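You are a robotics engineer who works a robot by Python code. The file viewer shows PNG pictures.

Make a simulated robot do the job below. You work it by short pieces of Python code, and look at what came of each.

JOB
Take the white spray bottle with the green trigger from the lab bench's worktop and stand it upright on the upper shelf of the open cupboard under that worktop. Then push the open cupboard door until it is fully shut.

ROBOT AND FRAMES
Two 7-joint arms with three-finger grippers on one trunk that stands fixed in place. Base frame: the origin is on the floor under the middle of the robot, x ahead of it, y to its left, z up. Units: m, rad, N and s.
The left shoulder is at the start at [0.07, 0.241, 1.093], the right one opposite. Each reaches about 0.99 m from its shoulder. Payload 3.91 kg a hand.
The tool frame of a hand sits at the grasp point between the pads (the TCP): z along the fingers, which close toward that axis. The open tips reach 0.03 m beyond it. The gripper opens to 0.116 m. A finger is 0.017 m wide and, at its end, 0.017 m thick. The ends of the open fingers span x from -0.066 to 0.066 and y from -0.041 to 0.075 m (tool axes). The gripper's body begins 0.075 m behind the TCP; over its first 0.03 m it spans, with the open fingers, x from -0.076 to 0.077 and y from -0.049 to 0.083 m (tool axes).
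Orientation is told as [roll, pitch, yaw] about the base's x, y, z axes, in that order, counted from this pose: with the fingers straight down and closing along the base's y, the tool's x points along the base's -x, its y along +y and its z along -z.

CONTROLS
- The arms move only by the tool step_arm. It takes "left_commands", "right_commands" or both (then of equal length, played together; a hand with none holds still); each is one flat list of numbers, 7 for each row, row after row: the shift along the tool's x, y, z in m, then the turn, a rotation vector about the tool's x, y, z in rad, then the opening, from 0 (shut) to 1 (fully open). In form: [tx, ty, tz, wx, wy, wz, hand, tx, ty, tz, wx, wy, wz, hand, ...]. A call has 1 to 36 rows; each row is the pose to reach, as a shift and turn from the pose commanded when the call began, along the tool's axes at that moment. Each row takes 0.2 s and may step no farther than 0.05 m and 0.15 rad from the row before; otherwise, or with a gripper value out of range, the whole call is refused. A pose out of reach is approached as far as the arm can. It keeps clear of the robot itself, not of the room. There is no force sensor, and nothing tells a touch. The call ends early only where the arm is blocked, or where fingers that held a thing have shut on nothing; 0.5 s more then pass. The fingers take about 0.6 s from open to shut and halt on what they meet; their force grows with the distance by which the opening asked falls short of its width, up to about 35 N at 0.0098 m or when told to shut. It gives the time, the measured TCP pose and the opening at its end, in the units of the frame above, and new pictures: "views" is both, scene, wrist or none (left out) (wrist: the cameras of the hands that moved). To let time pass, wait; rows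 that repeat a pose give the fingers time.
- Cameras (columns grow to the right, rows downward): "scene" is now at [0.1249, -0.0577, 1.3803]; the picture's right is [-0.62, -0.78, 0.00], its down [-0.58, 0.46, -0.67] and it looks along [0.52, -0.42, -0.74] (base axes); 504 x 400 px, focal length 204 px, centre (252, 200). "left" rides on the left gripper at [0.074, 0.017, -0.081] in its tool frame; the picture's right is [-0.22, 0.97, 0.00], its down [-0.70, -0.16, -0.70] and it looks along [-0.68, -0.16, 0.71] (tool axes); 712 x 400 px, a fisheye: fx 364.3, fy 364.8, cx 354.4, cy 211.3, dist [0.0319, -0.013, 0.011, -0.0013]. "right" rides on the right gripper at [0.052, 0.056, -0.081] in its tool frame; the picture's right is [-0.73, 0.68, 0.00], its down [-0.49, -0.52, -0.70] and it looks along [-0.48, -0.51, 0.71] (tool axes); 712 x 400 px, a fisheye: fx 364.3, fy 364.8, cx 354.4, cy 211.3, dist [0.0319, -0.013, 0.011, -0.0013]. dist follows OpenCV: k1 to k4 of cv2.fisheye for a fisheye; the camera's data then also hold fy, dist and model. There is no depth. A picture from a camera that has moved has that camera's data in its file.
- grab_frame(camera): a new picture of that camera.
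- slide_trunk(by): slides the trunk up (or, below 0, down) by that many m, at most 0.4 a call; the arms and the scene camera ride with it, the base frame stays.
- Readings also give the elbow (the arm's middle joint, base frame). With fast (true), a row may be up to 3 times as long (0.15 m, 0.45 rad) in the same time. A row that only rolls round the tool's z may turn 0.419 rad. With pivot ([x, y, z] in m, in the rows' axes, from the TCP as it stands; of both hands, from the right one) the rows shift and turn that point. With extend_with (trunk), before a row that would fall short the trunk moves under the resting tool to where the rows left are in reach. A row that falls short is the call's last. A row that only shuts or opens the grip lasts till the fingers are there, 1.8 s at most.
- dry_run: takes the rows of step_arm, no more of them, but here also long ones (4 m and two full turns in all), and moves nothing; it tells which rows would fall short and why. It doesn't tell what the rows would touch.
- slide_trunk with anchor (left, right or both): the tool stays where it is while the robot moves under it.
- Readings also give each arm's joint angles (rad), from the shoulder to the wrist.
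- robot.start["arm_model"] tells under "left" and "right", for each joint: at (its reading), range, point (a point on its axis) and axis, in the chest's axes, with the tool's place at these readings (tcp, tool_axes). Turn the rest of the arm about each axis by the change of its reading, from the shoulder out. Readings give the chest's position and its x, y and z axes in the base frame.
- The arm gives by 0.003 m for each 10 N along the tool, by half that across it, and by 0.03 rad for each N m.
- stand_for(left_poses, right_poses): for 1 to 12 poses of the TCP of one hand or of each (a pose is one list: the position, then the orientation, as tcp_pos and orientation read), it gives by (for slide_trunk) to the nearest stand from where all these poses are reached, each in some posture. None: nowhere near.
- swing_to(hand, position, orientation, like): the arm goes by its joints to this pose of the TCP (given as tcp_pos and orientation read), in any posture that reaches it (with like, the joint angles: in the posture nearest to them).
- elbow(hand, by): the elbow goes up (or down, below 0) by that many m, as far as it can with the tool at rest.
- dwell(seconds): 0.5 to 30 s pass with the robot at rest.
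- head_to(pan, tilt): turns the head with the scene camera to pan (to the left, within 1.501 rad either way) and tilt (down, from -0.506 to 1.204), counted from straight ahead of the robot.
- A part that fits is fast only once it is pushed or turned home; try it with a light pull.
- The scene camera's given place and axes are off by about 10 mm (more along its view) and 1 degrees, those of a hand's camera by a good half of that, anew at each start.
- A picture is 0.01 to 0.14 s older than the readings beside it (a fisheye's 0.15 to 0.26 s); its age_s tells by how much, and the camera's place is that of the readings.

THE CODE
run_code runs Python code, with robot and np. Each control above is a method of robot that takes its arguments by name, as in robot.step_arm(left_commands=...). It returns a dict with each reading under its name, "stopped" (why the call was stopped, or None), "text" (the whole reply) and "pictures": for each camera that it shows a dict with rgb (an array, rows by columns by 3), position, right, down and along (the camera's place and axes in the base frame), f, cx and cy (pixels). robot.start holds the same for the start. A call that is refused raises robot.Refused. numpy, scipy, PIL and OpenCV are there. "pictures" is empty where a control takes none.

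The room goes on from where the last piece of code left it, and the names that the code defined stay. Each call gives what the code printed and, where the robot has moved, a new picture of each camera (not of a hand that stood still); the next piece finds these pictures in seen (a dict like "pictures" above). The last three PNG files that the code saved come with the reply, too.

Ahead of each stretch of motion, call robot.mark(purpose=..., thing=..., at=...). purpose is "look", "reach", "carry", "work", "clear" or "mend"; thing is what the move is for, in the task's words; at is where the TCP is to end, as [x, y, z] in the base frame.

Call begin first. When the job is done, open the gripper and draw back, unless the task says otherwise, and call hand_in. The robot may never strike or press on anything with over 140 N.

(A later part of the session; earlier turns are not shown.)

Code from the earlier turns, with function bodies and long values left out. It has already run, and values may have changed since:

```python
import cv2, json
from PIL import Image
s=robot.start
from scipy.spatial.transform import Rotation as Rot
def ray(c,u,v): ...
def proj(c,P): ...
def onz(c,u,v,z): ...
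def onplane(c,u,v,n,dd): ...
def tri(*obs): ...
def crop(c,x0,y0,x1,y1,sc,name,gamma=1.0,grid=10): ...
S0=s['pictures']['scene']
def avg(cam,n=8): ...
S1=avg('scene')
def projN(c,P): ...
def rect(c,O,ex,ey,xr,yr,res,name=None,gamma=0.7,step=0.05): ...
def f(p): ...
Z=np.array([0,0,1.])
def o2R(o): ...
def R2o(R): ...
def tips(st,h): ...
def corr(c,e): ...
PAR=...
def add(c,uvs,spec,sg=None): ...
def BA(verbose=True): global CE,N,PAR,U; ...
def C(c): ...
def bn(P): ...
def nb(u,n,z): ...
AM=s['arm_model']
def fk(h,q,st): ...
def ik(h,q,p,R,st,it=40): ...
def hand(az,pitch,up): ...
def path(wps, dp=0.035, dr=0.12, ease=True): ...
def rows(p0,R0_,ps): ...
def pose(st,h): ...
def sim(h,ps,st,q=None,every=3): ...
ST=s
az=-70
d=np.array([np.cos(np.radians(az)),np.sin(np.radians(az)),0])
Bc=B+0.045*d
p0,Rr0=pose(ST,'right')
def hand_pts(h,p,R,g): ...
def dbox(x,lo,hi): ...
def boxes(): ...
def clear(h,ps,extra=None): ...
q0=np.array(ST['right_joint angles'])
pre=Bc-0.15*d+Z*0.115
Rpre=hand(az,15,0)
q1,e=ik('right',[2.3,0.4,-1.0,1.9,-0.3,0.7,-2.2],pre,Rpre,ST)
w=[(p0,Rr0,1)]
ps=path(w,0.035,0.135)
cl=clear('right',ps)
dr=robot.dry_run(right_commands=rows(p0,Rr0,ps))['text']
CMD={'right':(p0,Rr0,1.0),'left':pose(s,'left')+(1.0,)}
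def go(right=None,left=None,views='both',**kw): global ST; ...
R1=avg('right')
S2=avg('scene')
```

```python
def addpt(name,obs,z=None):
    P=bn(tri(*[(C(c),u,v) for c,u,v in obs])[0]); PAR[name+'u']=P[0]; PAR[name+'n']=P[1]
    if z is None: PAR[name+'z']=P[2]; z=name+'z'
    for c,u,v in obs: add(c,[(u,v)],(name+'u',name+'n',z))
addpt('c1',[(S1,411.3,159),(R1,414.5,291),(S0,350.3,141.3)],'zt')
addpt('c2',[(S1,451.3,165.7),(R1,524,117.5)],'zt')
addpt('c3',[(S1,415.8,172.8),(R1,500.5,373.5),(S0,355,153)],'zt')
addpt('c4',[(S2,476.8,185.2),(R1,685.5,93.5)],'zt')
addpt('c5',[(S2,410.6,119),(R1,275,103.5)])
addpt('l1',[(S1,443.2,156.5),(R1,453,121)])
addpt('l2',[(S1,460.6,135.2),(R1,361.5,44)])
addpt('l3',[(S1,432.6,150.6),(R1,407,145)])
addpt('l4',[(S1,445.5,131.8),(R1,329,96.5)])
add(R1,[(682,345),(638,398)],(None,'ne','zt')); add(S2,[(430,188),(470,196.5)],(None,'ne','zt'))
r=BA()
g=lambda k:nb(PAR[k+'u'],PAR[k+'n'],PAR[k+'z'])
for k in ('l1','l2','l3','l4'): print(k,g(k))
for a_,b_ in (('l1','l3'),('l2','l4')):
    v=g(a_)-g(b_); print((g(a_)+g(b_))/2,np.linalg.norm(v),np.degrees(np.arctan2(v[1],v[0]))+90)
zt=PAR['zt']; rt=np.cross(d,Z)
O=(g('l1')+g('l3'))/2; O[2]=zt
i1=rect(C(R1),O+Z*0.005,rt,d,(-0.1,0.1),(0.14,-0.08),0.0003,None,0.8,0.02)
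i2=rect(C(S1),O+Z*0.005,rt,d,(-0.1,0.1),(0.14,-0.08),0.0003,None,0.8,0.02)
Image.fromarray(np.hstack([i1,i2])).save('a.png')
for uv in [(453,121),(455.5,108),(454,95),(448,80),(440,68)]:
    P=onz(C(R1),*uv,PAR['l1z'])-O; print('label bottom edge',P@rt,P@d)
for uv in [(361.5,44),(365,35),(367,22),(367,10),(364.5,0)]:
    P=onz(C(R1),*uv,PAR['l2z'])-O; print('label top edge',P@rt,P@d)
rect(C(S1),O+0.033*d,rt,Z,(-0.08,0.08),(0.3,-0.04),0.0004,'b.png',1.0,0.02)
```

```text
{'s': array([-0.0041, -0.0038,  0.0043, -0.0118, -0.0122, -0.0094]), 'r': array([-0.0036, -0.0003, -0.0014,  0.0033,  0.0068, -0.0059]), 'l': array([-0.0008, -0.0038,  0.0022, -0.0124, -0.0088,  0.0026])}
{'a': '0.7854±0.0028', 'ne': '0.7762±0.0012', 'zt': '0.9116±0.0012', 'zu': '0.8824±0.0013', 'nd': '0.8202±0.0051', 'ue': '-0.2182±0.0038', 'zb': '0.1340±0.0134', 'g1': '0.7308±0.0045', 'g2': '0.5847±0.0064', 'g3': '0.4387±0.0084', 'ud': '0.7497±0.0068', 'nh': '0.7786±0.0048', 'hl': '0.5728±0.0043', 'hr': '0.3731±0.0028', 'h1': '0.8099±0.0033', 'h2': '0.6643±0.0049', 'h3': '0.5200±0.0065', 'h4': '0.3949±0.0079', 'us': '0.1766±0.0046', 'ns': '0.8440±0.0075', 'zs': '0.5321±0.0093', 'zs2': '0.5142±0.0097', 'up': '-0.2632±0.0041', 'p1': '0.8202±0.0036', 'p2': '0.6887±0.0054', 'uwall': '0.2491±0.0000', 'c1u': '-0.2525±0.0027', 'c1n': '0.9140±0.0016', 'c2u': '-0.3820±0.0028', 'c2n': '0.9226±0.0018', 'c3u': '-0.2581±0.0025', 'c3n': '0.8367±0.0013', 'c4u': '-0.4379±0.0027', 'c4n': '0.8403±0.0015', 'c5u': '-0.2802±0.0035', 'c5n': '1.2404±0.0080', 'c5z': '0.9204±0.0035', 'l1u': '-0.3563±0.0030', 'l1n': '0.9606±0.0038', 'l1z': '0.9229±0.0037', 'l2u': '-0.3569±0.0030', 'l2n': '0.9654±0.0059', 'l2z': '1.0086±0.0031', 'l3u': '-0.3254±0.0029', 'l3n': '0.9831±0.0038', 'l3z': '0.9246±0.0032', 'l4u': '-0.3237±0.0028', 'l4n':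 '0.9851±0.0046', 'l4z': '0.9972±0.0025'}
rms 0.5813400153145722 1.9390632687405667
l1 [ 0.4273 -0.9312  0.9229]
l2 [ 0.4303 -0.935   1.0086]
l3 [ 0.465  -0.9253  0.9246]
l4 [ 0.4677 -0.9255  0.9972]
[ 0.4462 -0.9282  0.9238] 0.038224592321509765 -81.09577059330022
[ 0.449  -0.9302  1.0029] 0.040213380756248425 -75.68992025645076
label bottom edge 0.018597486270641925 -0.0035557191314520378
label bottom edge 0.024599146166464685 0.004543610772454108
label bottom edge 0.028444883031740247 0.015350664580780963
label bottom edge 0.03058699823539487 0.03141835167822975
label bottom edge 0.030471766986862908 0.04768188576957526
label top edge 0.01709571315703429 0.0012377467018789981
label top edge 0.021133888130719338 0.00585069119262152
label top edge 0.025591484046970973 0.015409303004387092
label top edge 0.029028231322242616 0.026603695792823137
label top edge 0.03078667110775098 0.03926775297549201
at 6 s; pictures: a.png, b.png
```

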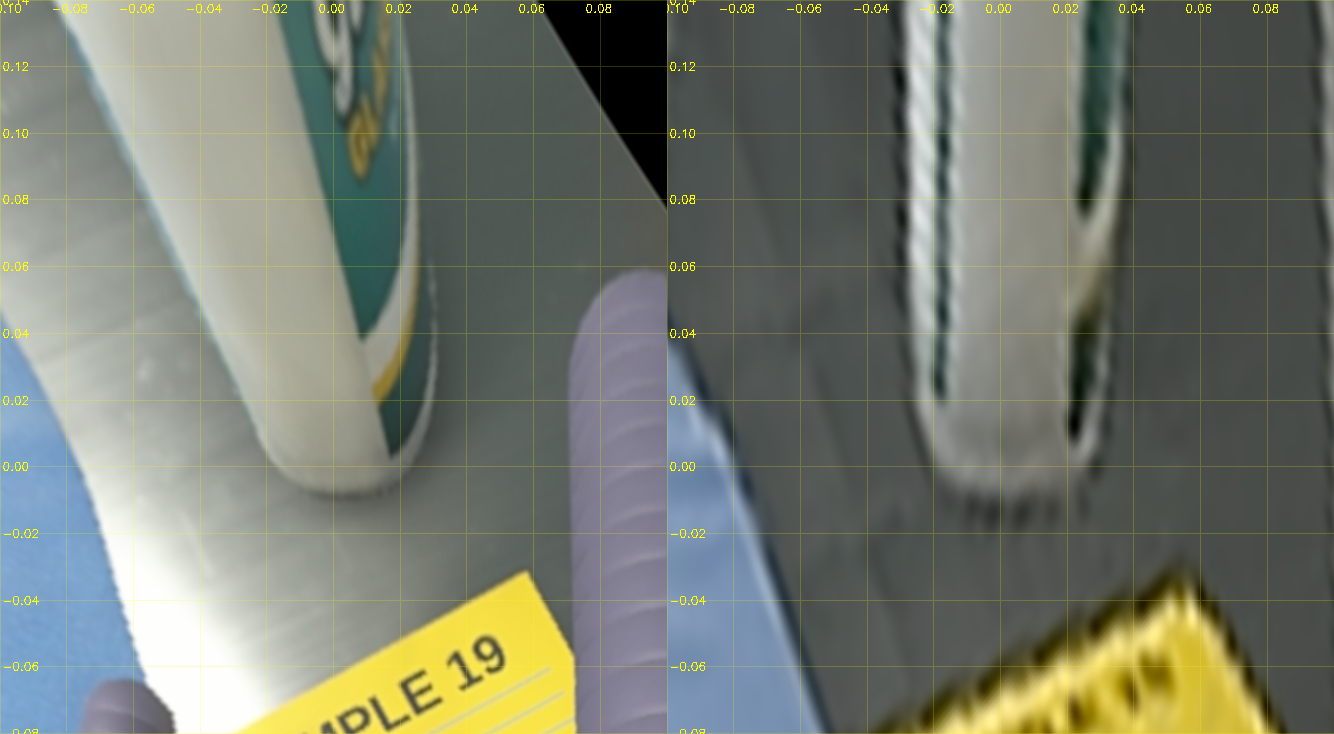

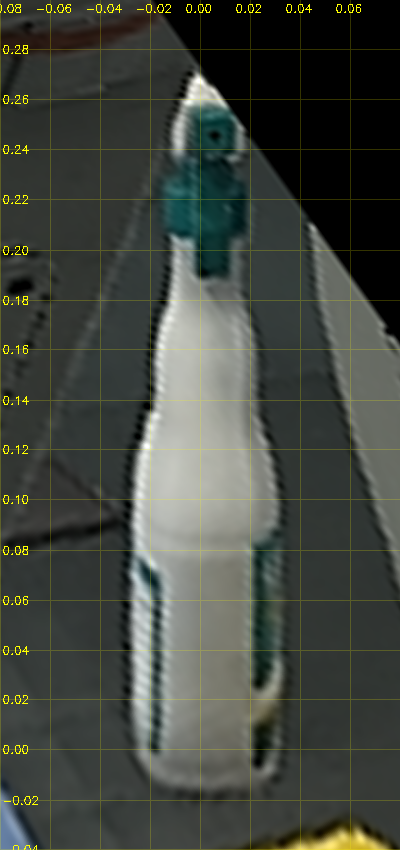

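```python
Bc=O+0.037*d+0.002*rt; print(Bc,bn(Bc))
az=-69; d=np.array([np.cos(np.radians(az)),np.sin(np.radians(az)),0]); rt=np.cross(d,Z)
Rg=hand(az,15,0); G=Bc+0.005*d-0.0125*rt+Z*0.064
def arm_clear(h,ps,st,q):
    out={}
    for i,(p,R,g_) in enumerate(ps):
        q,e=ik(h,q,p,R,st); pts=fk(h,q,st)[2]
        L=[(pts[1]+(pts[3]-pts[1])*t,0.065) for t in np.linspace(0.3,1,6)]+[(pts[3]+(pts[5]-pts[3])*t,0.06) for t in np.linspace(0,1,8)]+[(pts[4],0.06)]
        for k,(lo,hi) in boxes().items():
            m=min(dbox(bn(x),lo,hi)-rr for x,rr in L)
            if k not in out or m<out[k][0]: out[k]=(round(float(m),3),i)
    return out
def low(st,dz):
    x=dict(st); x['chest position']=np.array(st['chest position'])+Z*dz; return x
qg=sim('right',path([CMD['right'],(G,Rg,1)]),ST,every=10)
gb=bn(G); print(gb)
for dz in (0,-0.15,-0.25):
    print('dz',dz)
    A=path([(G,Rg,0),(G+Z*0.04-0.03*d,Rg,0),(nb(-0.36,0.68,gb[2]+0.04),hand(-50,15,0),0)])
    q=sim('right',A,ST,qg,6); print(arm_clear('right',A,ST,qg))
    st2=low(ST,dz)
    Bp=path([(A[-1][0]+Z*dz,A[-1][1],0),(nb(-0.1,0.68,0.64),hand(-45,15,0),0),(nb(-0.05,0.75,0.625),hand(-45,15,0),0),(nb(-0.02,0.95,0.62),hand(-45,15,0),0)])
    sim('right',Bp,st2,q,6); print(arm_clear('right',Bp,st2,q))
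```

```text
[ 0.4569 -0.9637  0.9116] [-0.3583  1.0045  0.9116]
0 [ 1.76 -0.01 -1.42  1.96 -0.48  0.8  -1.79] e0.000 elb [0.12 0.5  1.16] wr [-0.22  0.69  1.08] tcp [-0.307  0.885  1.022]
5 [ 1.66  0.3  -1.36  1.44 -0.4   0.57 -1.71] e0.000 elb [0.02 0.56 1.12] wr [-0.26  0.82  1.03] tcp [-0.349  1.014  0.976]
[-0.3489  1.0142  0.9756]
dz 0
0 [ 1.69  0.28 -1.36  1.47 -0.43  0.58 -1.71] e0.000 elb [0.03 0.56 1.13] wr [-0.26  0.81  1.05] tcp [-0.345  1.008  0.989]
6 [ 1.71  0.05 -1.45  2.14 -0.61  1.27 -1.99] e0.000 elb [0.1  0.51 1.14] wr [-0.27  0.61  1.07] tcp [-0.331  0.823  1.016]
11 [ 1.56  0.25 -1.51  2.42 -1.02  2.24 -2.46] e0.000 elb [0.04 0.56 1.09] wr [-0.34  0.46  1.07] tcp [-0.36   0.68   1.016]
{'top': (0.075, 0), 'door2': (0.105, 0), 'h2': (0.137, 0), 'shelf': (0.456, 0), 'odoor': (0.163, 11), 'drawers': (0.296, 11)}
0 [ 1.55  0.24 -1.47  2.44 -1.    2.25 -2.49] e0.000 elb [0.04 0.55 1.08] wr [-0.34  0.46  1.06] tcp [-0.354  0.674  1.003]
6 [ 1.49  0.12 -0.82  2.48 -0.54  2.28 -2.85] e0.000 elb [0.09 0.52 1.04] wr [-0.25  0.41  0.89] tcp [-0.262  0.622  0.828]
12 [ 1.43  0.02 -0.43  2.14 -0.06  1.95 -3.  ] e0.000 elb [0.12 0.49 1.01] wr [-0.14  0.43  0.73] tcp [-0.14   0.648  0.67 ]
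18 [ 1.47 -0.   -0.48  1.67  0.23  1.36 -3.  ] e0.000 elb [0.13 0.49 1.03] wr [-0.03  0.59  0.68] tcp [-0.028  0.803  0.622]
23 [ 1.38  0.18 -0.54  1.18  0.32  0.97 -3.  ] e0.000 elb [0.07 0.53 1.  ] wr [-0.02  0.73  0.68] tcp [-0.02  0.95  0.62]
{'top': (0.088, 23), 'door2': (0.157, 23), 'h2': (0.178, 23), 'shelf': (0.124, 23), 'odoor': (-0.005, 17), 'drawers': (0.155, 23)}
dz -0.15
0 [ 1.69  0.28 -1.36  1.47 -0.43  0.58 -1.71] e0.000 elb [0.03 0.56 1.13] wr [-0.26  0.81  1.05] tcp [-0.345  1.008  0.989]
6 [ 1.71  0.05 -1.45  2.14 -0.61  1.27 -1.99] e0.000 elb [0.1  0.51 1.14] wr [-0.27  0.61  1.07] tcp [-0.331  0.823  1.016]
11 [ 1.56  0.25 -1.51  2.42 -1.02  2.24 -2.46] e0.000 elb [0.04 0.56 1.09] wr [-0.34  0.46  1.07] tcp [-0.36   0.68   1.016]
{'top': (0.075, 0), 'door2': (0.105, 0), 'h2': (0.137, 0), 'shelf': (0.456, 0), 'odoor': (0.163, 11), 'drawers': (0.296, 11)}
0 [ 1.55  0.23 -1.47  2.45 -1.    2.25 -2.49] e0.000 elb [0.05 0.55 0.93] wr [-0.33  0.46  0.91] tcp [-0.351  0.674  0.855]
6 [ 1.64 -0.05 -0.87  2.51 -0.48  2.11 -2.75] e0.089 elb [0.14 0.49 0.95] wr [-0.21  0.44  0.76] tcp [-0.214  0.63   0.719]
12 [ 1.84 -0.05 -0.5   2.26 -0.05  1.63 -3.  ] e0.000 elb [0.14 0.47 1.02] wr [-0.07  0.5   0.69] tcp [-0.071  0.717  0.629]
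18 [ 1.82  0.09 -0.56  1.71  0.09  1.1  -3.  ] e0.000 elb [0.1  0.51 1.01] wr [-0.02  0.69  0.68] tcp [-0.016  0.905  0.62 ]
20 [ 1.8   0.17 -0.57  1.56  0.09  1.   -3.  ] e0.000 elb [0.08 0.53 1.  ] wr [-0.02  0.73  0.68] tcp [-0.02  0.95  0.62]
{'top': (0.087, 20), 'door2': (0.157, 20), 'h2': (0.178, 20), 'shelf': (0.124, 20), 'odoor': (-0.012, 4), 'drawers': (0.155, 20)}
dz -0.25
0 [ 1.69  0.28 -1.36  1.47 -0.43  0.58 -1.71] e0.000 elb [0.03 0.56 1.13] wr [-0.26  0.81  1.05] tcp [-0.345  1.008  0.989]
6 [ 1.71  0.05 -1.45  2.14 -0.61  1.27 -1.99] e0.000 elb [0.1  0.51 1.14] wr [-0.27  0.61  1.07] tcp [-0.331  0.823  1.016]
11 [ 1.56  0.25 -1.51  2.42 -1.02  2.24 -2.46] e0.000 elb [0.04 0.56 1.09] wr [-0.34  0.46  1.07] tcp [-0.36   0.68   1.016]
{'top': (0.075, 0), 'door2': (0.105, 0), 'h2': (0.137, 0), 'shelf': (0.456, 0), 'odoor': (0.163, 11), 'drawers': (0.296, 11)}
0 [ 1.55  0.22 -1.48  2.46 -1.01  2.25 -2.48] e0.000 elb [0.05 0.55 0.83] wr [-0.33  0.46  0.82] tcp [-0.348  0.674  0.759]
6 [ 1.77 -0.29 -0.97  2.51 -0.43  1.84 -2.56] e0.201 elb [0.19 0.42 0.9 ] wr [-0.15  0.49  0.71] tcp [-0.172  0.641  0.671]
12 [ 1.95 -0.33 -0.74  2.27 -0.01  1.2  -2.64] e0.000 elb [0.19 0.39 0.95] wr [-0.04  0.56  0.68] tcp [-0.038  0.773  0.624]
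18 [ 1.88 -0.05 -0.81  1.71  0.01  0.85 -2.65] e0.000 elb [0.13 0.48 0.94] wr [-0.02  0.73  0.68] tcp [-0.02  0.95  0.62]
{'top': (0.114, 18), 'door2': (0.157, 18), 'h2': (0.178, 18), 'shelf': (0.124, 18), 'odoor': (-0.079, 4), 'drawers': (0.155, 18)}
at 6 s; pictures: none, as the robot has not moved
```

```python
def swivel(h,q,st,dzz):
    p,R,pts,_=fk(h,q,st); z1=pts[3][2]+dzz; rg=np.array(AM[h]['range'])
    for _ in range(300):
        pp,RR,pts,axs=fk(h,q,st); J=np.vstack([np.cross(axs,pp-pts).T,axs.T]); n=np.linalg.svd(J)[2][-1]
        dz=sum(np.cross(axs[i],pts[3]-pts[i])[2]*n[i] for i in range(3))
        if abs(dz)<0.01 or (pts[3][2]-z1)*np.sign(dzz)>0: break
        qn=q+0.02*n*np.sign(dz*dzz)
        if (qn<rg[:,0]+0.05).any() or (qn>rg[:,1]-0.05).any(): break
        q,_=ik(h,qn,p,R,st)
    return q
def run(h,ps,st,q):
    Q=[];E_=[]
    for p,R,g_ in ps:
        q,e=ik(h,q,p,R,st); Q.append(q);E_.append(e)
    return np.array(Q),max(E_)
for up in (0,300):
  Rg=hand(az,15,up); qg=run('right',path([CMD['right'],(G,Rg,1)]),ST,ST['right_joint angles'])[0][-1]
  for el in (0,0.2):
    qe=swivel('right',qg,ST,el) if el else qg
    for dz in (0,-0.15):
      for a2 in (-55,-45,-35):
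        A=path([(G,Rg,0),(G+Z*0.04-0.03*d,Rg,0),(nb(-0.38,0.69,gb[2]+0.04),hand(-50,15,up),0)])
        Q1,e1=run('right',A,ST,qe); st2=low(ST,dz)
        Bp=path([(A[-1][0]+Z*dz,A[-1][1],0),(nb(-0.3,0.69,0.74),hand(a2,15,up),0),(nb(-0.14,0.69,0.63),hand(a2,15,up),0),(nb(-0.08,0.77,0.62),hand(a2,15,up),0),(nb(-0.06,0.94,0.62),hand(a2,15,up),0)])
        Q2,e2=run('right',Bp,st2,Q1[-1]); Q=np.vstack([Q1,Q2])
        print(up,el,dz,a2,'j2min %.2f j4max %.2f j6max %.2f j7min %.2f j1max %.2f e %.3f'%(Q[:,1].min(),Q[:,3].max(),Q[:,5].max(),Q[:,6].min(),Q[:,0].max(),max(e1,e2)),arm_clear('right',Bp,st2,Q1[-1])['odoor'],np.round(bn(fk('right',Q2[-1],st2)[2][3]),2))
```

```text
0 0 0 -55 j2min 0.00 j4max 2.36 j6max 2.24 j7min -3.00 j1max 1.76 e 0.000 (-0.005, 19) [0.08 0.51 0.99]
0 0 0 -45 j2min 0.06 j4max 2.36 j6max 2.24 j7min -3.00 j1max 1.76 e 0.000 (0.02, 18) [0.05 0.54 1.01]
0 0 0 -35 j2min 0.06 j4max 2.36 j6max 2.45 j7min -3.00 j1max 1.76 e 0.000 (0.027, 14) [0.02 0.55 1.01]
0 0 -0.15 -55 j2min -0.11 j4max 2.43 j6max 2.24 j7min -3.00 j1max 1.84 e 0.000 (-0.014, 13) [0.09 0.52 0.99]
0 0 -0.15 -45 j2min -0.00 j4max 2.40 j6max 2.25 j7min -3.00 j1max 1.85 e 0.000 (-0.001, 7) [0.06 0.54 1.  ]
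0 0 -0.15 -35 j2min 0.03 j4max 2.36 j6max 2.57 j7min -3.00 j1max 1.83 e 0.000 (-0.013, 9) [0.04 0.55 1.  ]
0 0.2 0 -55 j2min 0.00 j4max 2.36 j6max 1.99 j7min -3.00 j1max 2.75 e 0.001 (-0.005, 19) [0.08 0.51 0.99]
0 0.2 0 -45 j2min 0.06 j4max 2.36 j6max 2.20 j7min -3.00 j1max 2.75 e 0.001 (0.02, 18) [0.05 0.54 1.01]
0 0.2 0 -35 j2min 0.06 j4max 2.36 j6max 2.46 j7min -3.00 j1max 2.75 e 0.005 (0.027, 14) [0.02 0.55 1.01]
0 0.2 -0.15 -55 j2min -0.02 j4max 2.43 j6max 1.85 j7min -3.00 j1max 2.75 e 0.001 (-0.005, 15) [0.09 0.52 0.99]
0 0.2 -0.15 -45 j2min 0.04 j4max 2.40 j6max 2.12 j7min -3.00 j1max 2.75 e 0.001 (0.02, 14) [0.06 0.54 1.  ]
0 0.2 -0.15 -35 j2min 0.03 j4max 2.36 j6max 2.54 j7min -3.00 j1max 2.75 e 0.012 (-0.013, 9) [0.04 0.55 1.  ]
300 0 0 -55 j2min 0.19 j4max 2.36 j6max 2.14 j7min -2.91 j1max 2.32 e 0.000 (0.097, 20) [-0.14  0.58  1.02]
300 0 0 -45 j2min 0.19 j4max 2.36 j6max 2.07 j7min -3.00 j1max 2.32 e 0.000 (0.135, 21) [-0.16  0.58  1.03]
300 0 0 -35 j2min 0.19 j4max 2.36 j6max 2.06 j7min -3.00 j1max 2.97 e 0.308 (0.207, 18) [-0.35  0.44  0.9 ]
300 0 -0.15 -55 j2min 0.19 j4max 2.43 j6max 1.95 j7min -2.65 j1max 2.32 e 0.000 (0.097, 16) [-0.08  0.58  1.04]
300 0 -0.15 -45 j2min 0.19 j4max 2.40 j6max 2.07 j7min -2.71 j1max 2.32 e 0.000 (0.135, 17) [-0.14  0.58  1.03]
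300 0 -0.15 -35 j2min 0.19 j4max 2.36 j6max 2.05 j7min -2.80 j1max 2.33 e 0.000 (0.173, 17) [-0.17  0.58  1.03]
300 0.2 0 -55 j2min 0.39 j4max 2.36 j6max 1.94 j7min -3.00 j1max 2.97 e 0.481 (0.18, 18) [-0.35  0.43  0.89]
300 0.2 0 -45 j2min 0.39 j4max 2.36 j6max 1.79 j7min -3.00 j1max 2.97 e 0.407 (0.192, 18) [-0.35  0.44  0.9 ]
300 0.2 0 -35 j2min 0.39 j4max 2.36 j6max 1.68 j7min -3.00 j1max 2.97 e 0.308 (0.207, 18) [-0.35  0.44  0.9 ]
300 0.2 -0.15 -55 j2min 0.39 j4max 2.43 j6max 2.06 j7min -3.00 j1max 2.97 e 0.000 (0.097, 16) [-0.18  0.58  1.01]
300 0.2 -0.15 -45 j2min 0.39 j4max 2.40 j6max 1.97 j7min -3.00 j1max 2.97 e 0.002 (0.135, 17) [-0.21  0.57  1.01]
300 0.2 -0.15 -35 j2min 0.39 j4max 2.36 j6max 1.78 j7min -3.00 j1max 2.97 e 0.014 (0.173, 17) [-0.25  0.56  1.  ]
at 6 s; pictures: none, as the robot has not moved
```

```python
UP=300; Rg=hand(az,15,UP); G=Bc+0.005*d+0.0125*rt+Z*0.064
Gin=G+0.004*rt+Z*0.016
ps=path([CMD['right'],(Gin-0.10*d+Z*0.018,Rg,1),(Gin,Rg,1)],0.025,0.14)
print(len(ps),clear('right',ps))
def bottle_d(x):
    v=x-Bc; a_,b_,h=v@d,v@rt,v[2]
    hl=np.interp(h,[0,0.11,0.15,0.2,0.205,0.27],[0.047,0.047,0.035,0.03,0.06,0.06]); hw=np.interp(h,[0,0.11,0.14,0.27],[0.03,0.03,0.021,0.016])
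    return dbox(np.array([a_,b_,h]),[-hl,-hw,0],[hl,hw,0.275])
print([round(min(bottle_d(x)-rr for x,rr in hand_pts('right',*p)),3) for p in ps])
dr=robot.dry_run(right_commands=rows(*CMD['right'][:2],ps))['text']; print(dr)
if 'every row' in dr and min(min(bottle_d(x)-rr for x,rr in hand_pts('right',*p)) for p in ps)>0.005:
    robot.mark(purpose="reach",thing="white spray bottle",at=[float(x) for x in G])
    go(right=ps)
```

```text
14 {'top': (0.01, 13), 'door2': (0.065, 12), 'h2': (0.117, 9), 'shelf': (0.39, 13), 'odoor': (0.345, 0), 'drawers': (0.383, 3)}
[np.float64(0.065), np.float64(0.064), np.float64(0.062), np.float64(0.059), np.float64(0.056), np.float64(0.051), np.float64(0.046), np.float64(0.039), np.float64(0.024), np.float64(0.01), np.float64(0.01), np.float64(0.011), np.float64(0.011), np.float64(0.011)]
every row is in reach
None
clock: 9.6
left_tcp_pos: [0.6151, -0.0401, 0.9671]
left_orientation: [0.002, 0.002, 0.0]
left_width: 0.1161
left_joint angles: [2.471, -0.166, 0.517, 1.435, 0.115, -1.237, 0.963]
left_elbow: [0.3154, 0.1653, 1.3608]
right_tcp_pos: [0.4441, -0.9728, 0.993]
right_orientation: [-1.273, 0.503, 0.519]
right_width: 0.1161
right_joint angles: [2.044, 0.417, -1.161, 1.489, -0.265, 0.578, -1.281]
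right_elbow: [0.3657, -0.4165, 1.2309]
right joints allow a turn about the tool's z of: [5.934, -5.061]
trunk travel left (down, up): [-0.63, 0.21]
chest position: [0.0045, -0.0028, 1.0928]
chest axes: [[1.0, 0.0, -0.0039], [0.0, 1.0, 0.0024], [0.0039, -0.0024, 1.0]]
head pan, tilt: [-0.429, 0.831]
right err [0.0008 0.0015 0.0014] [-0.0012 -0.0019  0.0052]
left err [-0.0004  0.0004  0.0004] [-0.     0.002 -0.   ]
at 10 s; pictures: scene, right
```

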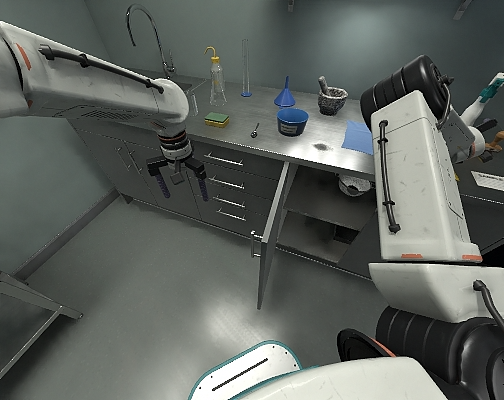

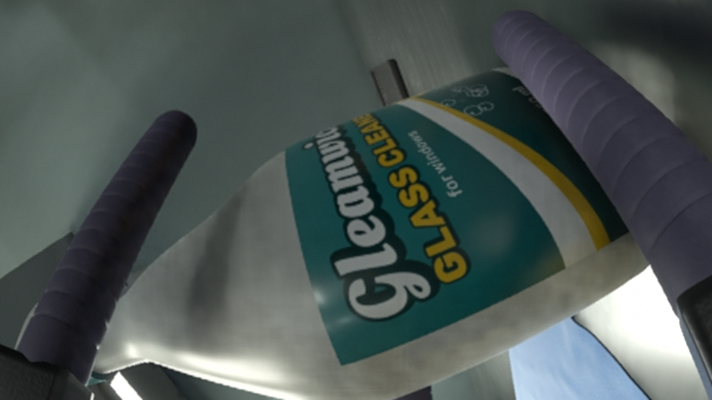

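```python
R2=avg('right'); R2['id']='r'; S3=avg('scene'); S3['id']='s'; ST2=ST
print(proj(C(R2),g('l2')),proj(C(R2),g('l1')))
for a_,b_ in [((361.5,44),(341,366)),((427,97.5),(565,268)),((440.5,109.3),(611,243))]:
    P,e=tri((C(R1),*a_),(C(R2),*b_)); v=P-Bc; print(v@d,v@rt,v[2],e)
print('cloth corner',tri((C(R1),301.5,143.5),(C(S3),410,133)))
crop(R2,0,0,712,400,2,'a.png',0.7,20)
rect(C(R2),Bc+0.028*rt,d,Z,(-0.08,0.08),(0.2,-0.02),0.0003,'b.png',0.7,0.02)
crop(S3,270,150,400,290,8,'c.png',0.6)
```

```text
[346.3661 333.3475] [643.0733 206.5263]
-0.044181292641926925 0.0159396280808276 0.1007262955848034 [0.0008, 0.0008]
-0.04494079850038534 0.016890937289104294 0.04453456838216041 [0.0009, 0.0009]
-0.04532128927186098 0.017178660889643822 0.030088253383502517 [0.001, 0.001]
cloth corner (array([ 0.6024, -0.9826,  0.9155]), [0.0047, 0.0047])
at 10 s; pictures: a.png, b.png, c.png
```

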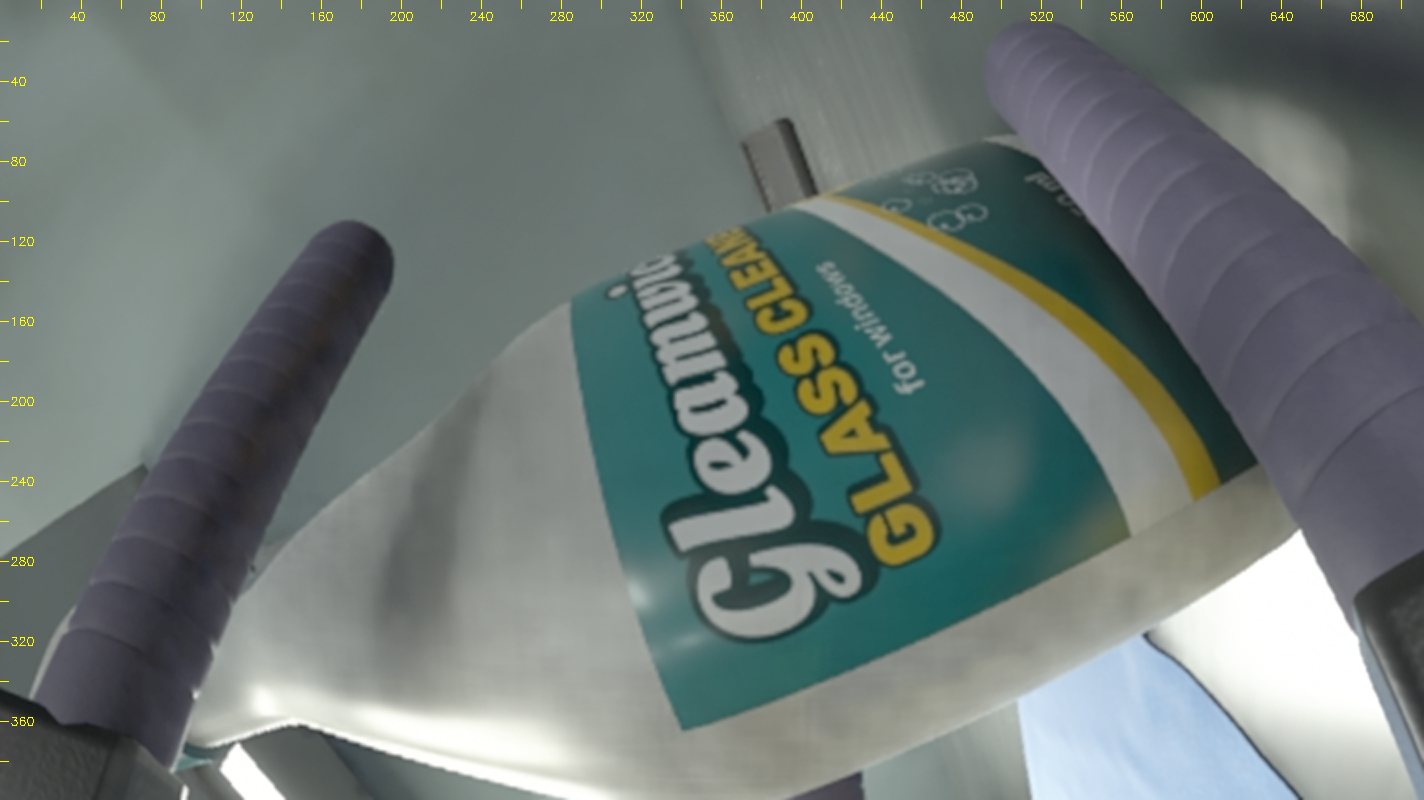

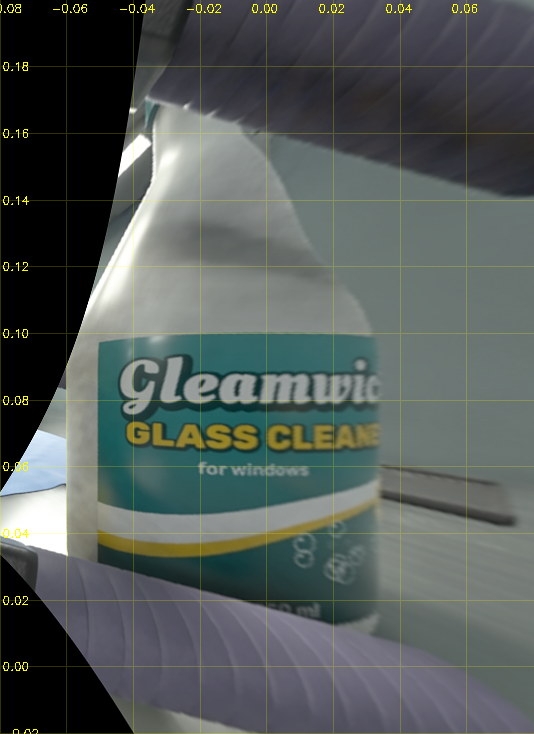

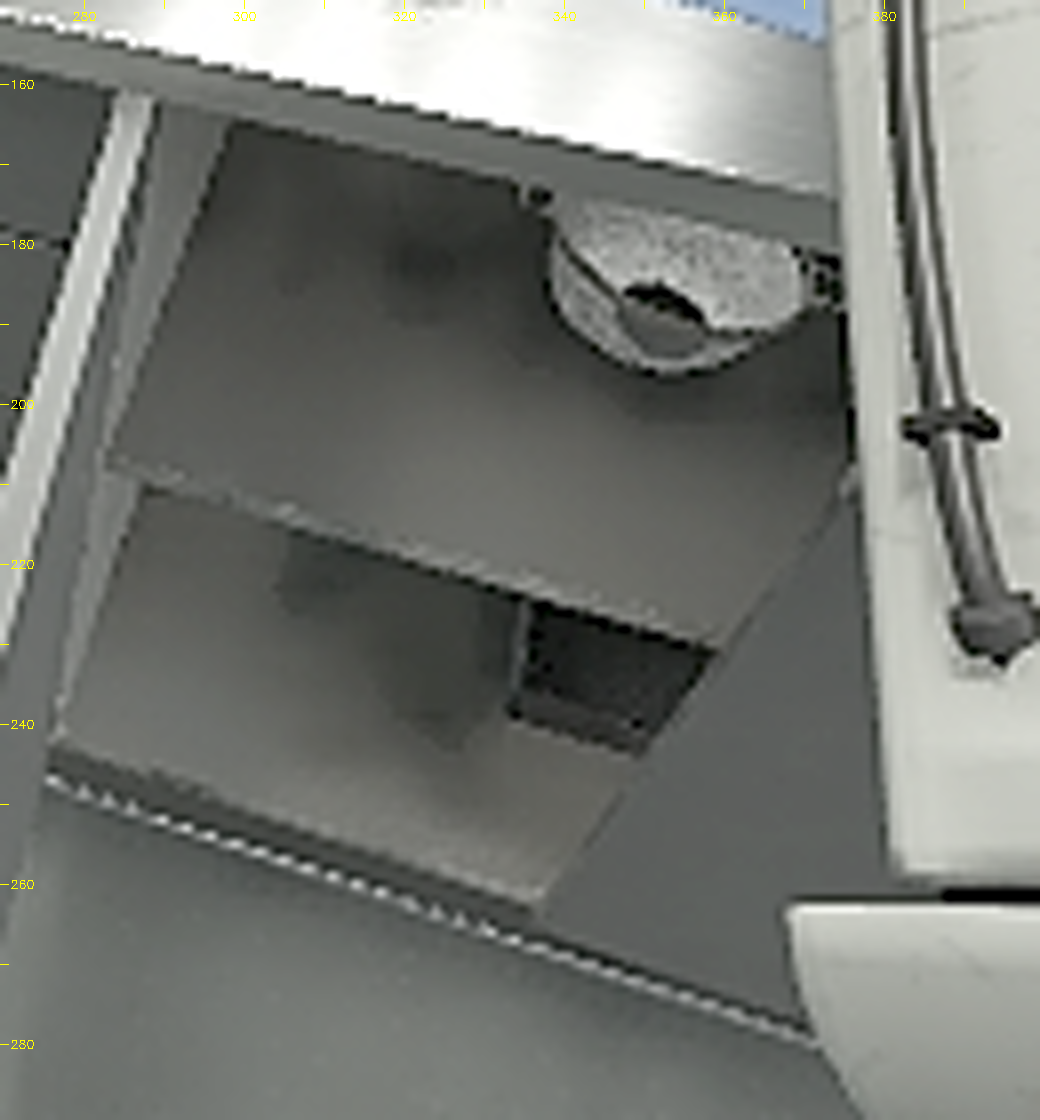

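```python
G=Bc+0.003*d+0.012*rt+Z*0.0635
pc=CMD['right'][0]
ps=[(pc+(G-pc)*t,Rg,o) for t,o in ((0.15,0.8),(0.4,0.77),(0.7,0.76),(1,0.75),(1,0.68),(1,0.0))]
robot.mark(purpose="reach",thing="white spray bottle",at=[float(x) for x in G])
go(right=ps)
R3=avg('right'); R3['id']='r'; S4=avg('scene'); S4['id']='s'; ST3=ST
Image.fromarray(cv2.resize(np.hstack([S3['rgb'][60:170,434:504],S4['rgb'][60:170,434:504]]),None,fx=8,fy=8,interpolation=cv2.INTER_CUBIC)).save('a.png')
rect(C(R3),Bc+0.028*rt,d,Z,(-0.08,0.08),(0.2,-0.02),0.0003,'b.png',0.7,0.02)
```

```text
None
clock: 11.7
left_tcp_pos: [0.6152, -0.0404, 0.9668]
left_orientation: [0.002, 0.002, 0.0]
left_width: 0.1161
left_joint angles: [2.47, -0.168, 0.517, 1.433, 0.115, -1.237, 0.963]
left_elbow: [0.3199, 0.1631, 1.3591]
right_tcp_pos: [0.4467, -0.9698, 0.9769]
right_orientation: [-1.27, 0.507, 0.518]
right_width: 0.0803
right_joint angles: [1.998, 0.414, -1.147, 1.485, -0.234, 0.586, -1.283]
right_elbow: [0.375, -0.4141, 1.2157]
right joints allow a turn about the tool's z of: [5.934, -5.061]
trunk travel left (down, up): [-0.63, 0.21]
chest position: [0.0045, -0.0027, 1.0929]
chest axes: [[1.0, 0.0, -0.0039], [0.0, 1.0, 0.0024], [0.0039, -0.0024, 1.0]]
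head pan, tilt: [-0.429, 0.831]
right err [-0.0001  0.001   0.0018] [-0.0009  0.0029  0.0028]
left err [-0.0003  0.0001  0.0001] [-0.     0.002 -0.   ]
at 12 s; pictures: scene, right, a.png, b.png
```

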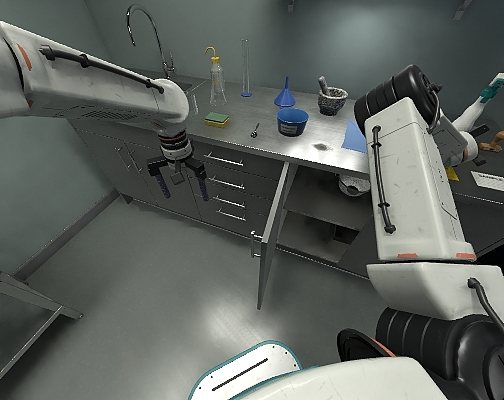

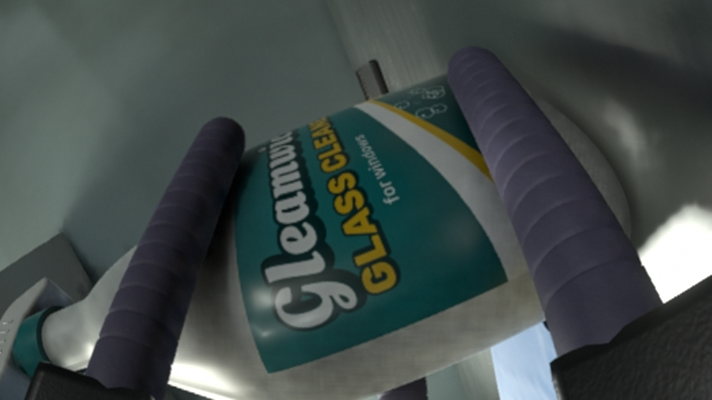

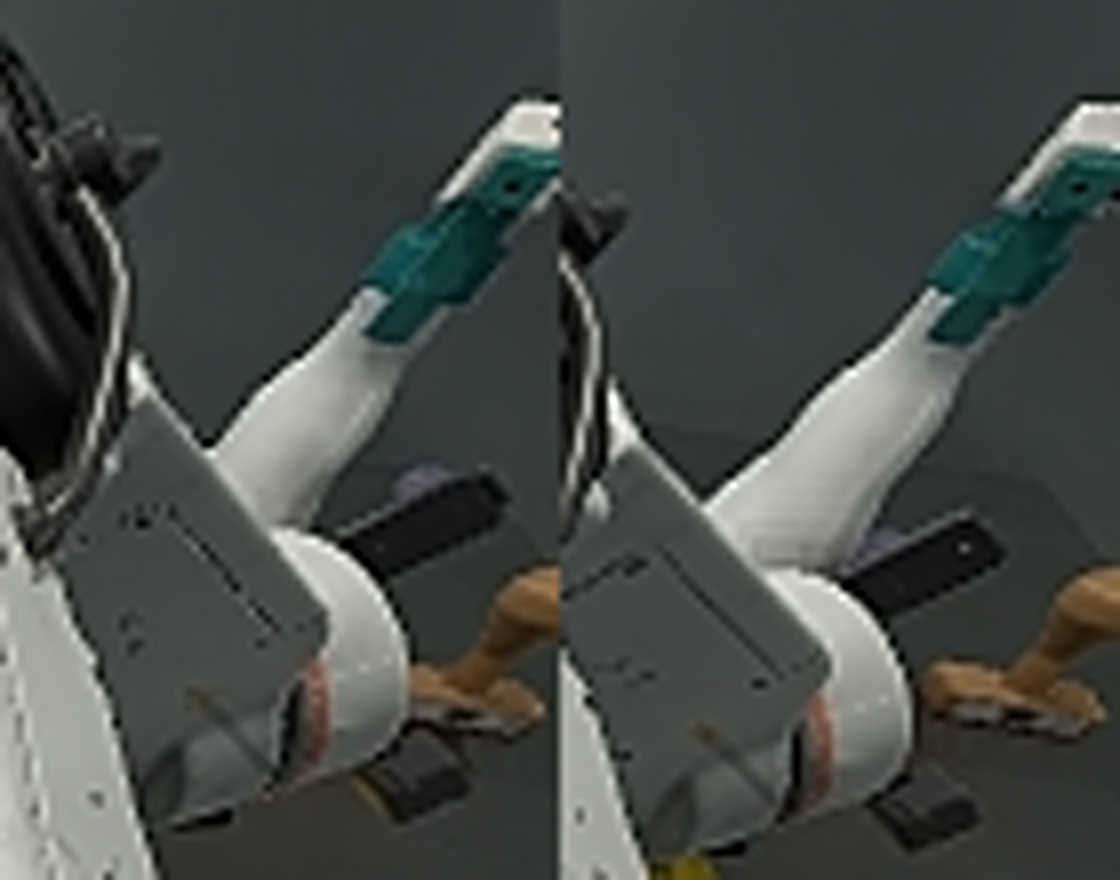

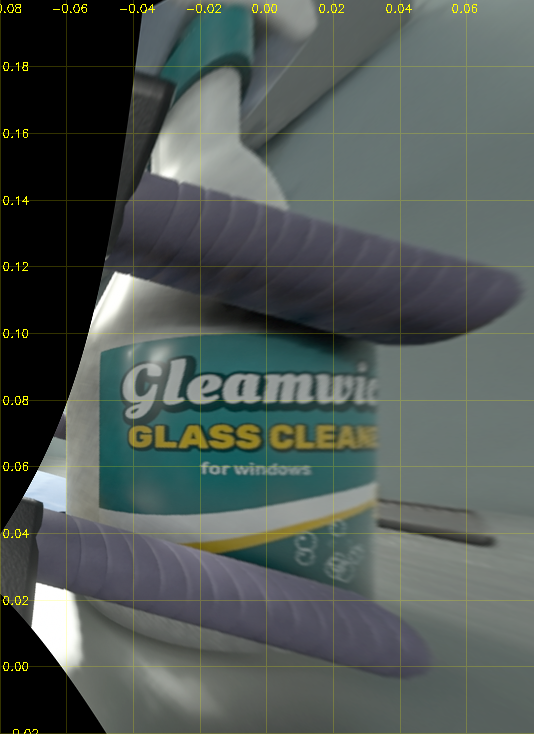

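```python
pg,Rgm=pose(ST3,'right'); Bc2=Bc-0.004*d
BOT=[(Rgm.T@(Bc2+a_*d+Z*h-pg),rr) for a_,h,rr in [(-0.022,0.028,0.03),(0.022,0.028,0.03),(0.04,0.008,0.008),(-0.04,0.008,0.008),(-0.022,0.09,0.03),(0.022,0.09,0.03),(0,0.15,0.03),(0,0.2,0.025),(0.03,0.255,0.02),(-0.045,0.255,0.02)]]
gb=bn(G)
def carryA(): return path([(G,Rg,0),(G+Z*0.035-0.015*d,Rg,0),(nb(-0.345,0.88,gb[2]+0.05),hand(-63,15,UP),0),(nb(-0.37,0.685,gb[2]+0.04),hand(-52,15,UP),0)],0.03,0.1)
H=np.array([0.195,0.82])
def doorpose(th,r,zc,azh,pitch,up,gap=0.0):
    th=np.radians(th); e=np.array([-np.cos(th),-np.sin(th)]); nn=np.array([np.sin(th),-np.cos(th)])
    R=hand(azh,pitch,up); n3=nb(nn[0],nn[1],0)
    offs=[R@np.array([0.0098*np.cos(t),0.0098*np.sin(t),0.0215]) for t in np.radians([90,210,330])]
    o=min(offs,key=lambda x:x@n3); c=H+e*r
    return nb(c[0],c[1],zc)-R[:,2]*0.0215+n3*(gap+0.0085-(o-R[:,2]*0.0215)@n3),R,0.0
for dz in (-0.15,-0.2,-0.25):
    st2=low(ST,dz); A=carryA(); Q1,e1=run('right',A,ST,ST['right_joint angles'])
    a2=-42
    Bp=path([(A[-1][0]+Z*dz,A[-1][1],0),(nb(-0.29,0.685,0.68),hand(-45,15,UP),0),(nb(-0.13,0.69,0.63),hand(a2,15,UP),0),(nb(-0.06,0.77,0.625),hand(a2,15,UP),0),(nb(-0.04,0.94,0.62),hand(a2,15,UP),0)])
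    Q2,e2=run('right',Bp,st2,Q1[-1]); Q=np.vstack([Q1,Q2])
    print(dz,np.round(Q.min(0),2),np.round(Q.max(0),2),max(e1,e2)); print(arm_clear('right',Bp,st2,Q1[-1])); print(clear('right',A,BOT),clear('right',Bp,BOT))
    pl,Rl,_=CMD['left']
    Lp=path([(pl+Z*dz,Rl,1),doorpose(85,0.21,0.74,-118,22,290,0.04)]+[doorpose(t,0.21,0.74,-58-t/85*57,20,290) for t in (85,65,45,25,10,0)])
    sim('left',Lp,st2,every=6); print(clear('left',Lp))
```

```text
-0.15 [ 2.02  0.19 -1.49  1.49 -1.12  0.57 -2.78] [ 2.33  0.84 -0.07  2.41 -0.24  2.1  -1.28] 2.3110377918540917e-05
{'top': (0.066, 20), 'door2': (0.133, 20), 'h2': (0.134, 20), 'shelf': (0.13, 20), 'odoor': (0.124, 17), 'drawers': (0.188, 20)}
{'top': (0.009, 0), 'door2': (0.062, 0), 'h2': (0.118, 6), 'shelf': (0.388, 0), 'odoor': (0.391, 0), 'drawers': (0.426, 0)} {'top': (0.045, 0), 'door2': (0.072, 20), 'h2': (0.04, 6), 'shelf': (0.021, 20), 'odoor': (0.089, 17), 'drawers': (0.131, 19)}
0 [ 2.43 -0.15  0.53  1.4   0.13 -1.25  0.94] e0.000 elb [0.35 0.11 1.2 ] wr [0.41 0.46 1.04] tcp [0.403 0.467 0.813]
6 [ 2.    0.06  0.8   1.19  0.38 -1.31  0.65] e0.000 elb [0.47 0.13 1.08] wr [0.49 0.49 0.93] tcp [0.342 0.525 0.77 ]
12 [ 1.7  -0.03  1.04  1.17  0.54 -0.93  0.32] e0.000 elb [0.45 0.17 0.98] wr [0.38 0.52 0.82] tcp [0.182 0.605 0.747]
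18 [ 1.52 -0.34  1.31  1.2   0.39  0.32 -0.08] e0.000 elb [0.35 0.23 0.92] wr [0.11 0.53 0.82] tcp [0.014 0.712 0.747]
21 [ 1.28 -0.4   1.55  0.85  0.21  0.59 -0.36] e0.254 elb [0.32 0.23 0.85] wr [0.17 0.58 0.8 ] tcp [-0.01   0.789  0.747]
{'top': (0.077, 21), 'door2': (0.171, 21), 'h2': (0.176, 21), 'shelf': (0.196, 21), 'odoor': (-0.075, 17), 'drawers': (0.133, 21)}
-0.2 [ 2.02  0.19 -1.49  1.49 -1.12  0.57 -2.62] [ 2.33  0.68 -0.26  2.47 -0.24  2.03 -1.28] 2.768366032755658e-05
{'top': (0.072, 18), 'door2': (0.133, 18), 'h2': (0.147, 18), 'shelf': (0.13, 18), 'odoor': (0.124, 15), 'drawers': (0.188, 18)}
{'top': (0.009, 0), 'door2': (0.062, 0), 'h2': (0.118, 6), 'shelf': (0.388, 0), 'odoor': (0.391, 0), 'drawers': (0.426, 0)} {'top': (0.047, 3), 'door2': (0.072, 18), 'h2': (0.041, 4), 'shelf': (0.021, 18), 'odoor': (0.089, 15), 'drawers': (0.131, 17)}
0 [ 2.43 -0.15  0.53  1.4   0.14 -1.25  0.94] e0.000 elb [0.35 0.11 1.15] wr [0.41 0.46 0.99] tcp [0.403 0.467 0.766]
6 [ 2.05  0.07  0.8   1.19  0.42 -1.36  0.69] e0.000 elb [0.46 0.12 1.04] wr [0.49 0.49 0.92] tcp [0.342 0.525 0.755]
12 [ 1.8  -0.02  1.04  1.21  0.57 -0.94  0.37] e0.000 elb [0.45 0.16 0.96] wr [0.38 0.52 0.82] tcp [0.182 0.605 0.747]
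18 [ 1.68 -0.35  1.28  1.24  0.48  0.3   0.01] e0.000 elb [0.35 0.23 0.92] wr [0.11 0.53 0.82] tcp [0.014 0.712 0.747]
21 [ 1.41 -0.4   1.54  0.89  0.33  0.63 -0.36] e0.244 elb [0.32 0.23 0.84] wr [0.16 0.59 0.81] tcp [-0.01   0.789  0.747]
{'top': (0.077, 21), 'door2': (0.171, 21), 'h2': (0.176, 21), 'shelf': (0.196, 21), 'odoor': (-0.075, 17), 'drawers': (0.133, 21)}
-0.25 [ 2.02  0.19 -1.49  1.49 -1.12  0.57 -2.39] [ 2.35  0.47 -0.43  2.51 -0.17  1.94 -1.28] 0.04035898870625445
{'top': (0.083, 17), 'door2': (0.133, 17), 'h2': (0.149, 17), 'shelf': (0.13, 17), 'odoor': (0.118, 13), 'drawers': (0.188, 17)}
{'top': (0.009, 0), 'door2': (0.062, 0), 'h2': (0.118, 6), 'shelf': (0.388, 0), 'odoor': (0.391, 0), 'drawers': (0.426, 0)} {'top': (0.047, 1), 'door2': (0.072, 17), 'h2': (0.04, 3), 'shelf': (0.021, 17), 'odoor': (0.089, 14), 'drawers': (0.131, 16)}
0 [ 2.43 -0.15  0.53  1.4   0.14 -1.26  0.95] e0.000 elb [0.35 0.11 1.1 ] wr [0.41 0.46 0.94] tcp [0.403 0.467 0.718]
6 [ 2.1   0.07  0.81  1.17  0.45 -1.41  0.74] e0.000 elb [0.46 0.11 1.01] wr [0.49 0.49 0.9 ] tcp [0.342 0.525 0.74 ]
12 [ 1.89 -0.01  1.05  1.23  0.61 -0.96  0.43] e0.000 elb [0.45 0.15 0.94] wr [0.38 0.52 0.82] tcp [0.182 0.605 0.747]
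18 [ 1.86 -0.36  1.24  1.25  0.59  0.25  0.12] e0.000 elb [0.34 0.22 0.93] wr [0.11 0.53 0.82] tcp [0.014 0.712 0.747]
21 [ 1.55 -0.4   1.54  0.9   0.47  0.65 -0.36] e0.239 elb [0.33 0.24 0.84] wr [0.16 0.59 0.82] tcp [-0.01   0.789  0.747]
{'top': (0.077, 21), 'door2': (0.171, 21), 'h2': (0.176, 21), 'shelf': (0.196, 21), 'odoor': (-0.075, 17), 'drawers': (0.133, 21)}
at 12 s; pictures: none, as the robot has not moved
```

```python
A1=path([(G,Rg,0),(G+Z*0.03-0.008*d,Rg,0),(G+Z*0.05-0.07*d,hand(-67,15,UP),0)],0.025,0.1)
Q1,e1=run('right',A1,ST,ST['right_joint angles'])
for a2 in (-56,-52,-48):
  for um in (-0.37,-0.34):
    A2=path([A1[-1],(nb(um,0.76,gb[2]+0.055),hand(-57,15,UP),0),(nb(um,0.68,gb[2]-0.01),hand(-52,15,UP),0),(nb(-0.27,0.675,0.78),hand(a2,15,UP),0),(nb(-0.12,0.685,0.65),hand(a2,15,UP),0),(nb(-0.03,0.715,0.63),hand(a2,15,UP),0)],0.035,0.1)
    A3=path([A2[-1],(nb(-0.03,0.94,0.62),hand(a2,15,UP),0),(nb(-0.03,0.95,0.595),hand(a2,15,UP),0)])
    Q,e=run('right',A2+A3,ST,Q1[-1]); print(a2,um,len(A2),np.round(Q.min(0),2),np.round(Q.max(0),2),round(e,4),np.abs(np.diff(Q,axis=0)).max().round(2)); print('  ',arm_clear('right',A2+A3,ST,Q1[-1])); print('  ',clear('right',A2+A3,BOT))
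robot.mark(purpose="carry",thing="white spray bottle",at=[float(x) for x in nb(-0.03,0.95,0.597)])
go(right=A1)
R4=avg('right'); R4['id']='r'
Image.fromarray(np.vstack([R3['rgb'],R4['rgb'],np.clip(128+2*(R4['rgb'].astype(int)-R3['rgb']),0,255).astype(np.uint8)])).save('a.png')
```

```text
-56 -0.37 25 [ 1.32  0.23 -1.43  1.05 -1.07  0.76 -2.92] [ 2.32  0.8   0.51  2.43 -0.08  2.13 -1.33] 0.0 0.16
   {'top': (0.065, 32), 'door2': (0.165, 0), 'h2': (0.166, 32), 'shelf': (0.102, 33), 'odoor': (0.068, 24), 'drawers': (0.125, 33)}
   {'top': (0.04, 7), 'door2': (0.079, 2), 'h2': (0.048, 15), 'shelf': (-0.004, 33), 'odoor': (0.06, 31), 'drawers': (0.096, 31)}
-56 -0.34 24 [ 1.35  0.16 -1.38  1.05 -0.99  0.76 -2.82] [ 2.3   0.73  0.39  2.46 -0.01  2.09 -1.33] 0.0 0.17
   {'top': (0.065, 31), 'door2': (0.165, 0), 'h2': (0.179, 0), 'shelf': (0.102, 32), 'odoor': (0.068, 23), 'drawers': (0.125, 32)}
   {'top': (0.041, 6), 'door2': (0.079, 2), 'h2': (0.048, 14), 'shelf': (-0.004, 32), 'odoor': (0.06, 30), 'drawers': (0.096, 30)}
-52 -0.37 25 [ 1.32  0.23 -1.43  1.08 -1.07  0.76 -2.95] [ 2.32  0.86  0.51  2.42 -0.18  2.15 -1.33] 0.0 0.16
   {'top': (0.065, 32), 'door2': (0.157, 32), 'h2': (0.155, 32), 'shelf': (0.103, 33), 'odoor': (0.083, 24), 'drawers': (0.14, 33)}
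   {'top': (0.04, 7), 'door2': (0.079, 2), 'h2': (0.048, 14), 'shelf': (-0.004, 33), 'odoor': (0.067, 33), 'drawers': (0.103, 31)}
-52 -0.34 24 [ 1.35  0.16 -1.38  1.08 -0.99  0.76 -2.82] [ 2.3   0.76  0.4   2.46 -0.11  2.12 -1.33] 0.0 0.17
   {'top': (0.064, 31), 'door2': (0.165, 0), 'h2': (0.168, 31), 'shelf': (0.103, 32), 'odoor': (0.083, 23), 'drawers': (0.14, 32)}
   {'top': (0.041, 6), 'door2': (0.079, 2), 'h2': (0.048, 13), 'shelf': (-0.004, 32), 'odoor': (0.067, 32), 'drawers': (0.103, 30)}
-48 -0.37 25 [ 1.32  0.23 -1.42  1.1  -1.07  0.76 -3.  ] [ 2.32  0.94  0.52  2.41 -0.28  2.14 -1.33] 0.0001 0.15
   {'top': (0.065, 32), 'door2': (0.149, 32), 'h2': (0.145, 32), 'shelf': (0.104, 33), 'odoor': (0.099, 33), 'drawers': (0.154, 33)}
   {'top': (0.04, 7), 'door2': (0.079, 2), 'h2': (0.049, 14), 'shelf': (-0.004, 33), 'odoor': (0.074, 24), 'drawers': (0.111, 33)}
-48 -0.34 24 [ 1.35  0.16 -1.38  1.1  -0.99  0.76 -2.87] [ 2.3   0.81  0.4   2.46 -0.22  2.15 -1.33] 0.0 0.16
   {'top': (0.064, 31), 'door2': (0.157, 32), 'h2': (0.157, 31), 'shelf': (0.104, 32), 'odoor': (0.099, 32), 'drawers': (0.154, 32)}
   {'top': (0.041, 6), 'door2': (0.079, 2), 'h2': (0.049, 13), 'shelf': (-0.004, 32), 'odoor': (0.074, 23), 'drawers': (0.111, 32)}
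None
clock: 14.1
left_tcp_pos: [0.6154, -0.0408, 0.9667]
left_orientation: [0.002, 0.002, 0.0]
left_width: 0.1161
left_joint angles: [2.471, -0.166, 0.517, 1.435, 0.115, -1.237, 0.963]
left_elbow: [0.3182, 0.1658, 1.357]
right_tcp_pos: [0.4224, -0.9036, 1.0276]
right_orientation: [-1.271, 0.505, 0.553]
right_width: 0.0803
right_joint angles: [2.169, 0.244, -1.204, 1.782, -0.361, 0.709, -1.321]
right_elbow: [0.3667, -0.3602, 1.2811]
right joints allow a turn about the tool's z of: [5.76, -4.887]
trunk travel left (down, up): [-0.63, 0.21]
chest position: [0.0058, -0.004, 1.0921]
chest axes: [[1.0, 0.0, -0.0044], [0.0, 1.0, 0.0033], [0.0044, -0.0033, 1.0]]
head pan, tilt: [-0.429, 0.831]
right err [0.0007 0.0018 0.0025] [-0.0007  0.0007  0.0034]
left err [-0.0001 -0.0003  0.    ] [-0.     0.002 -0.   ]
at 14 s; pictures: scene, right, a.png
```

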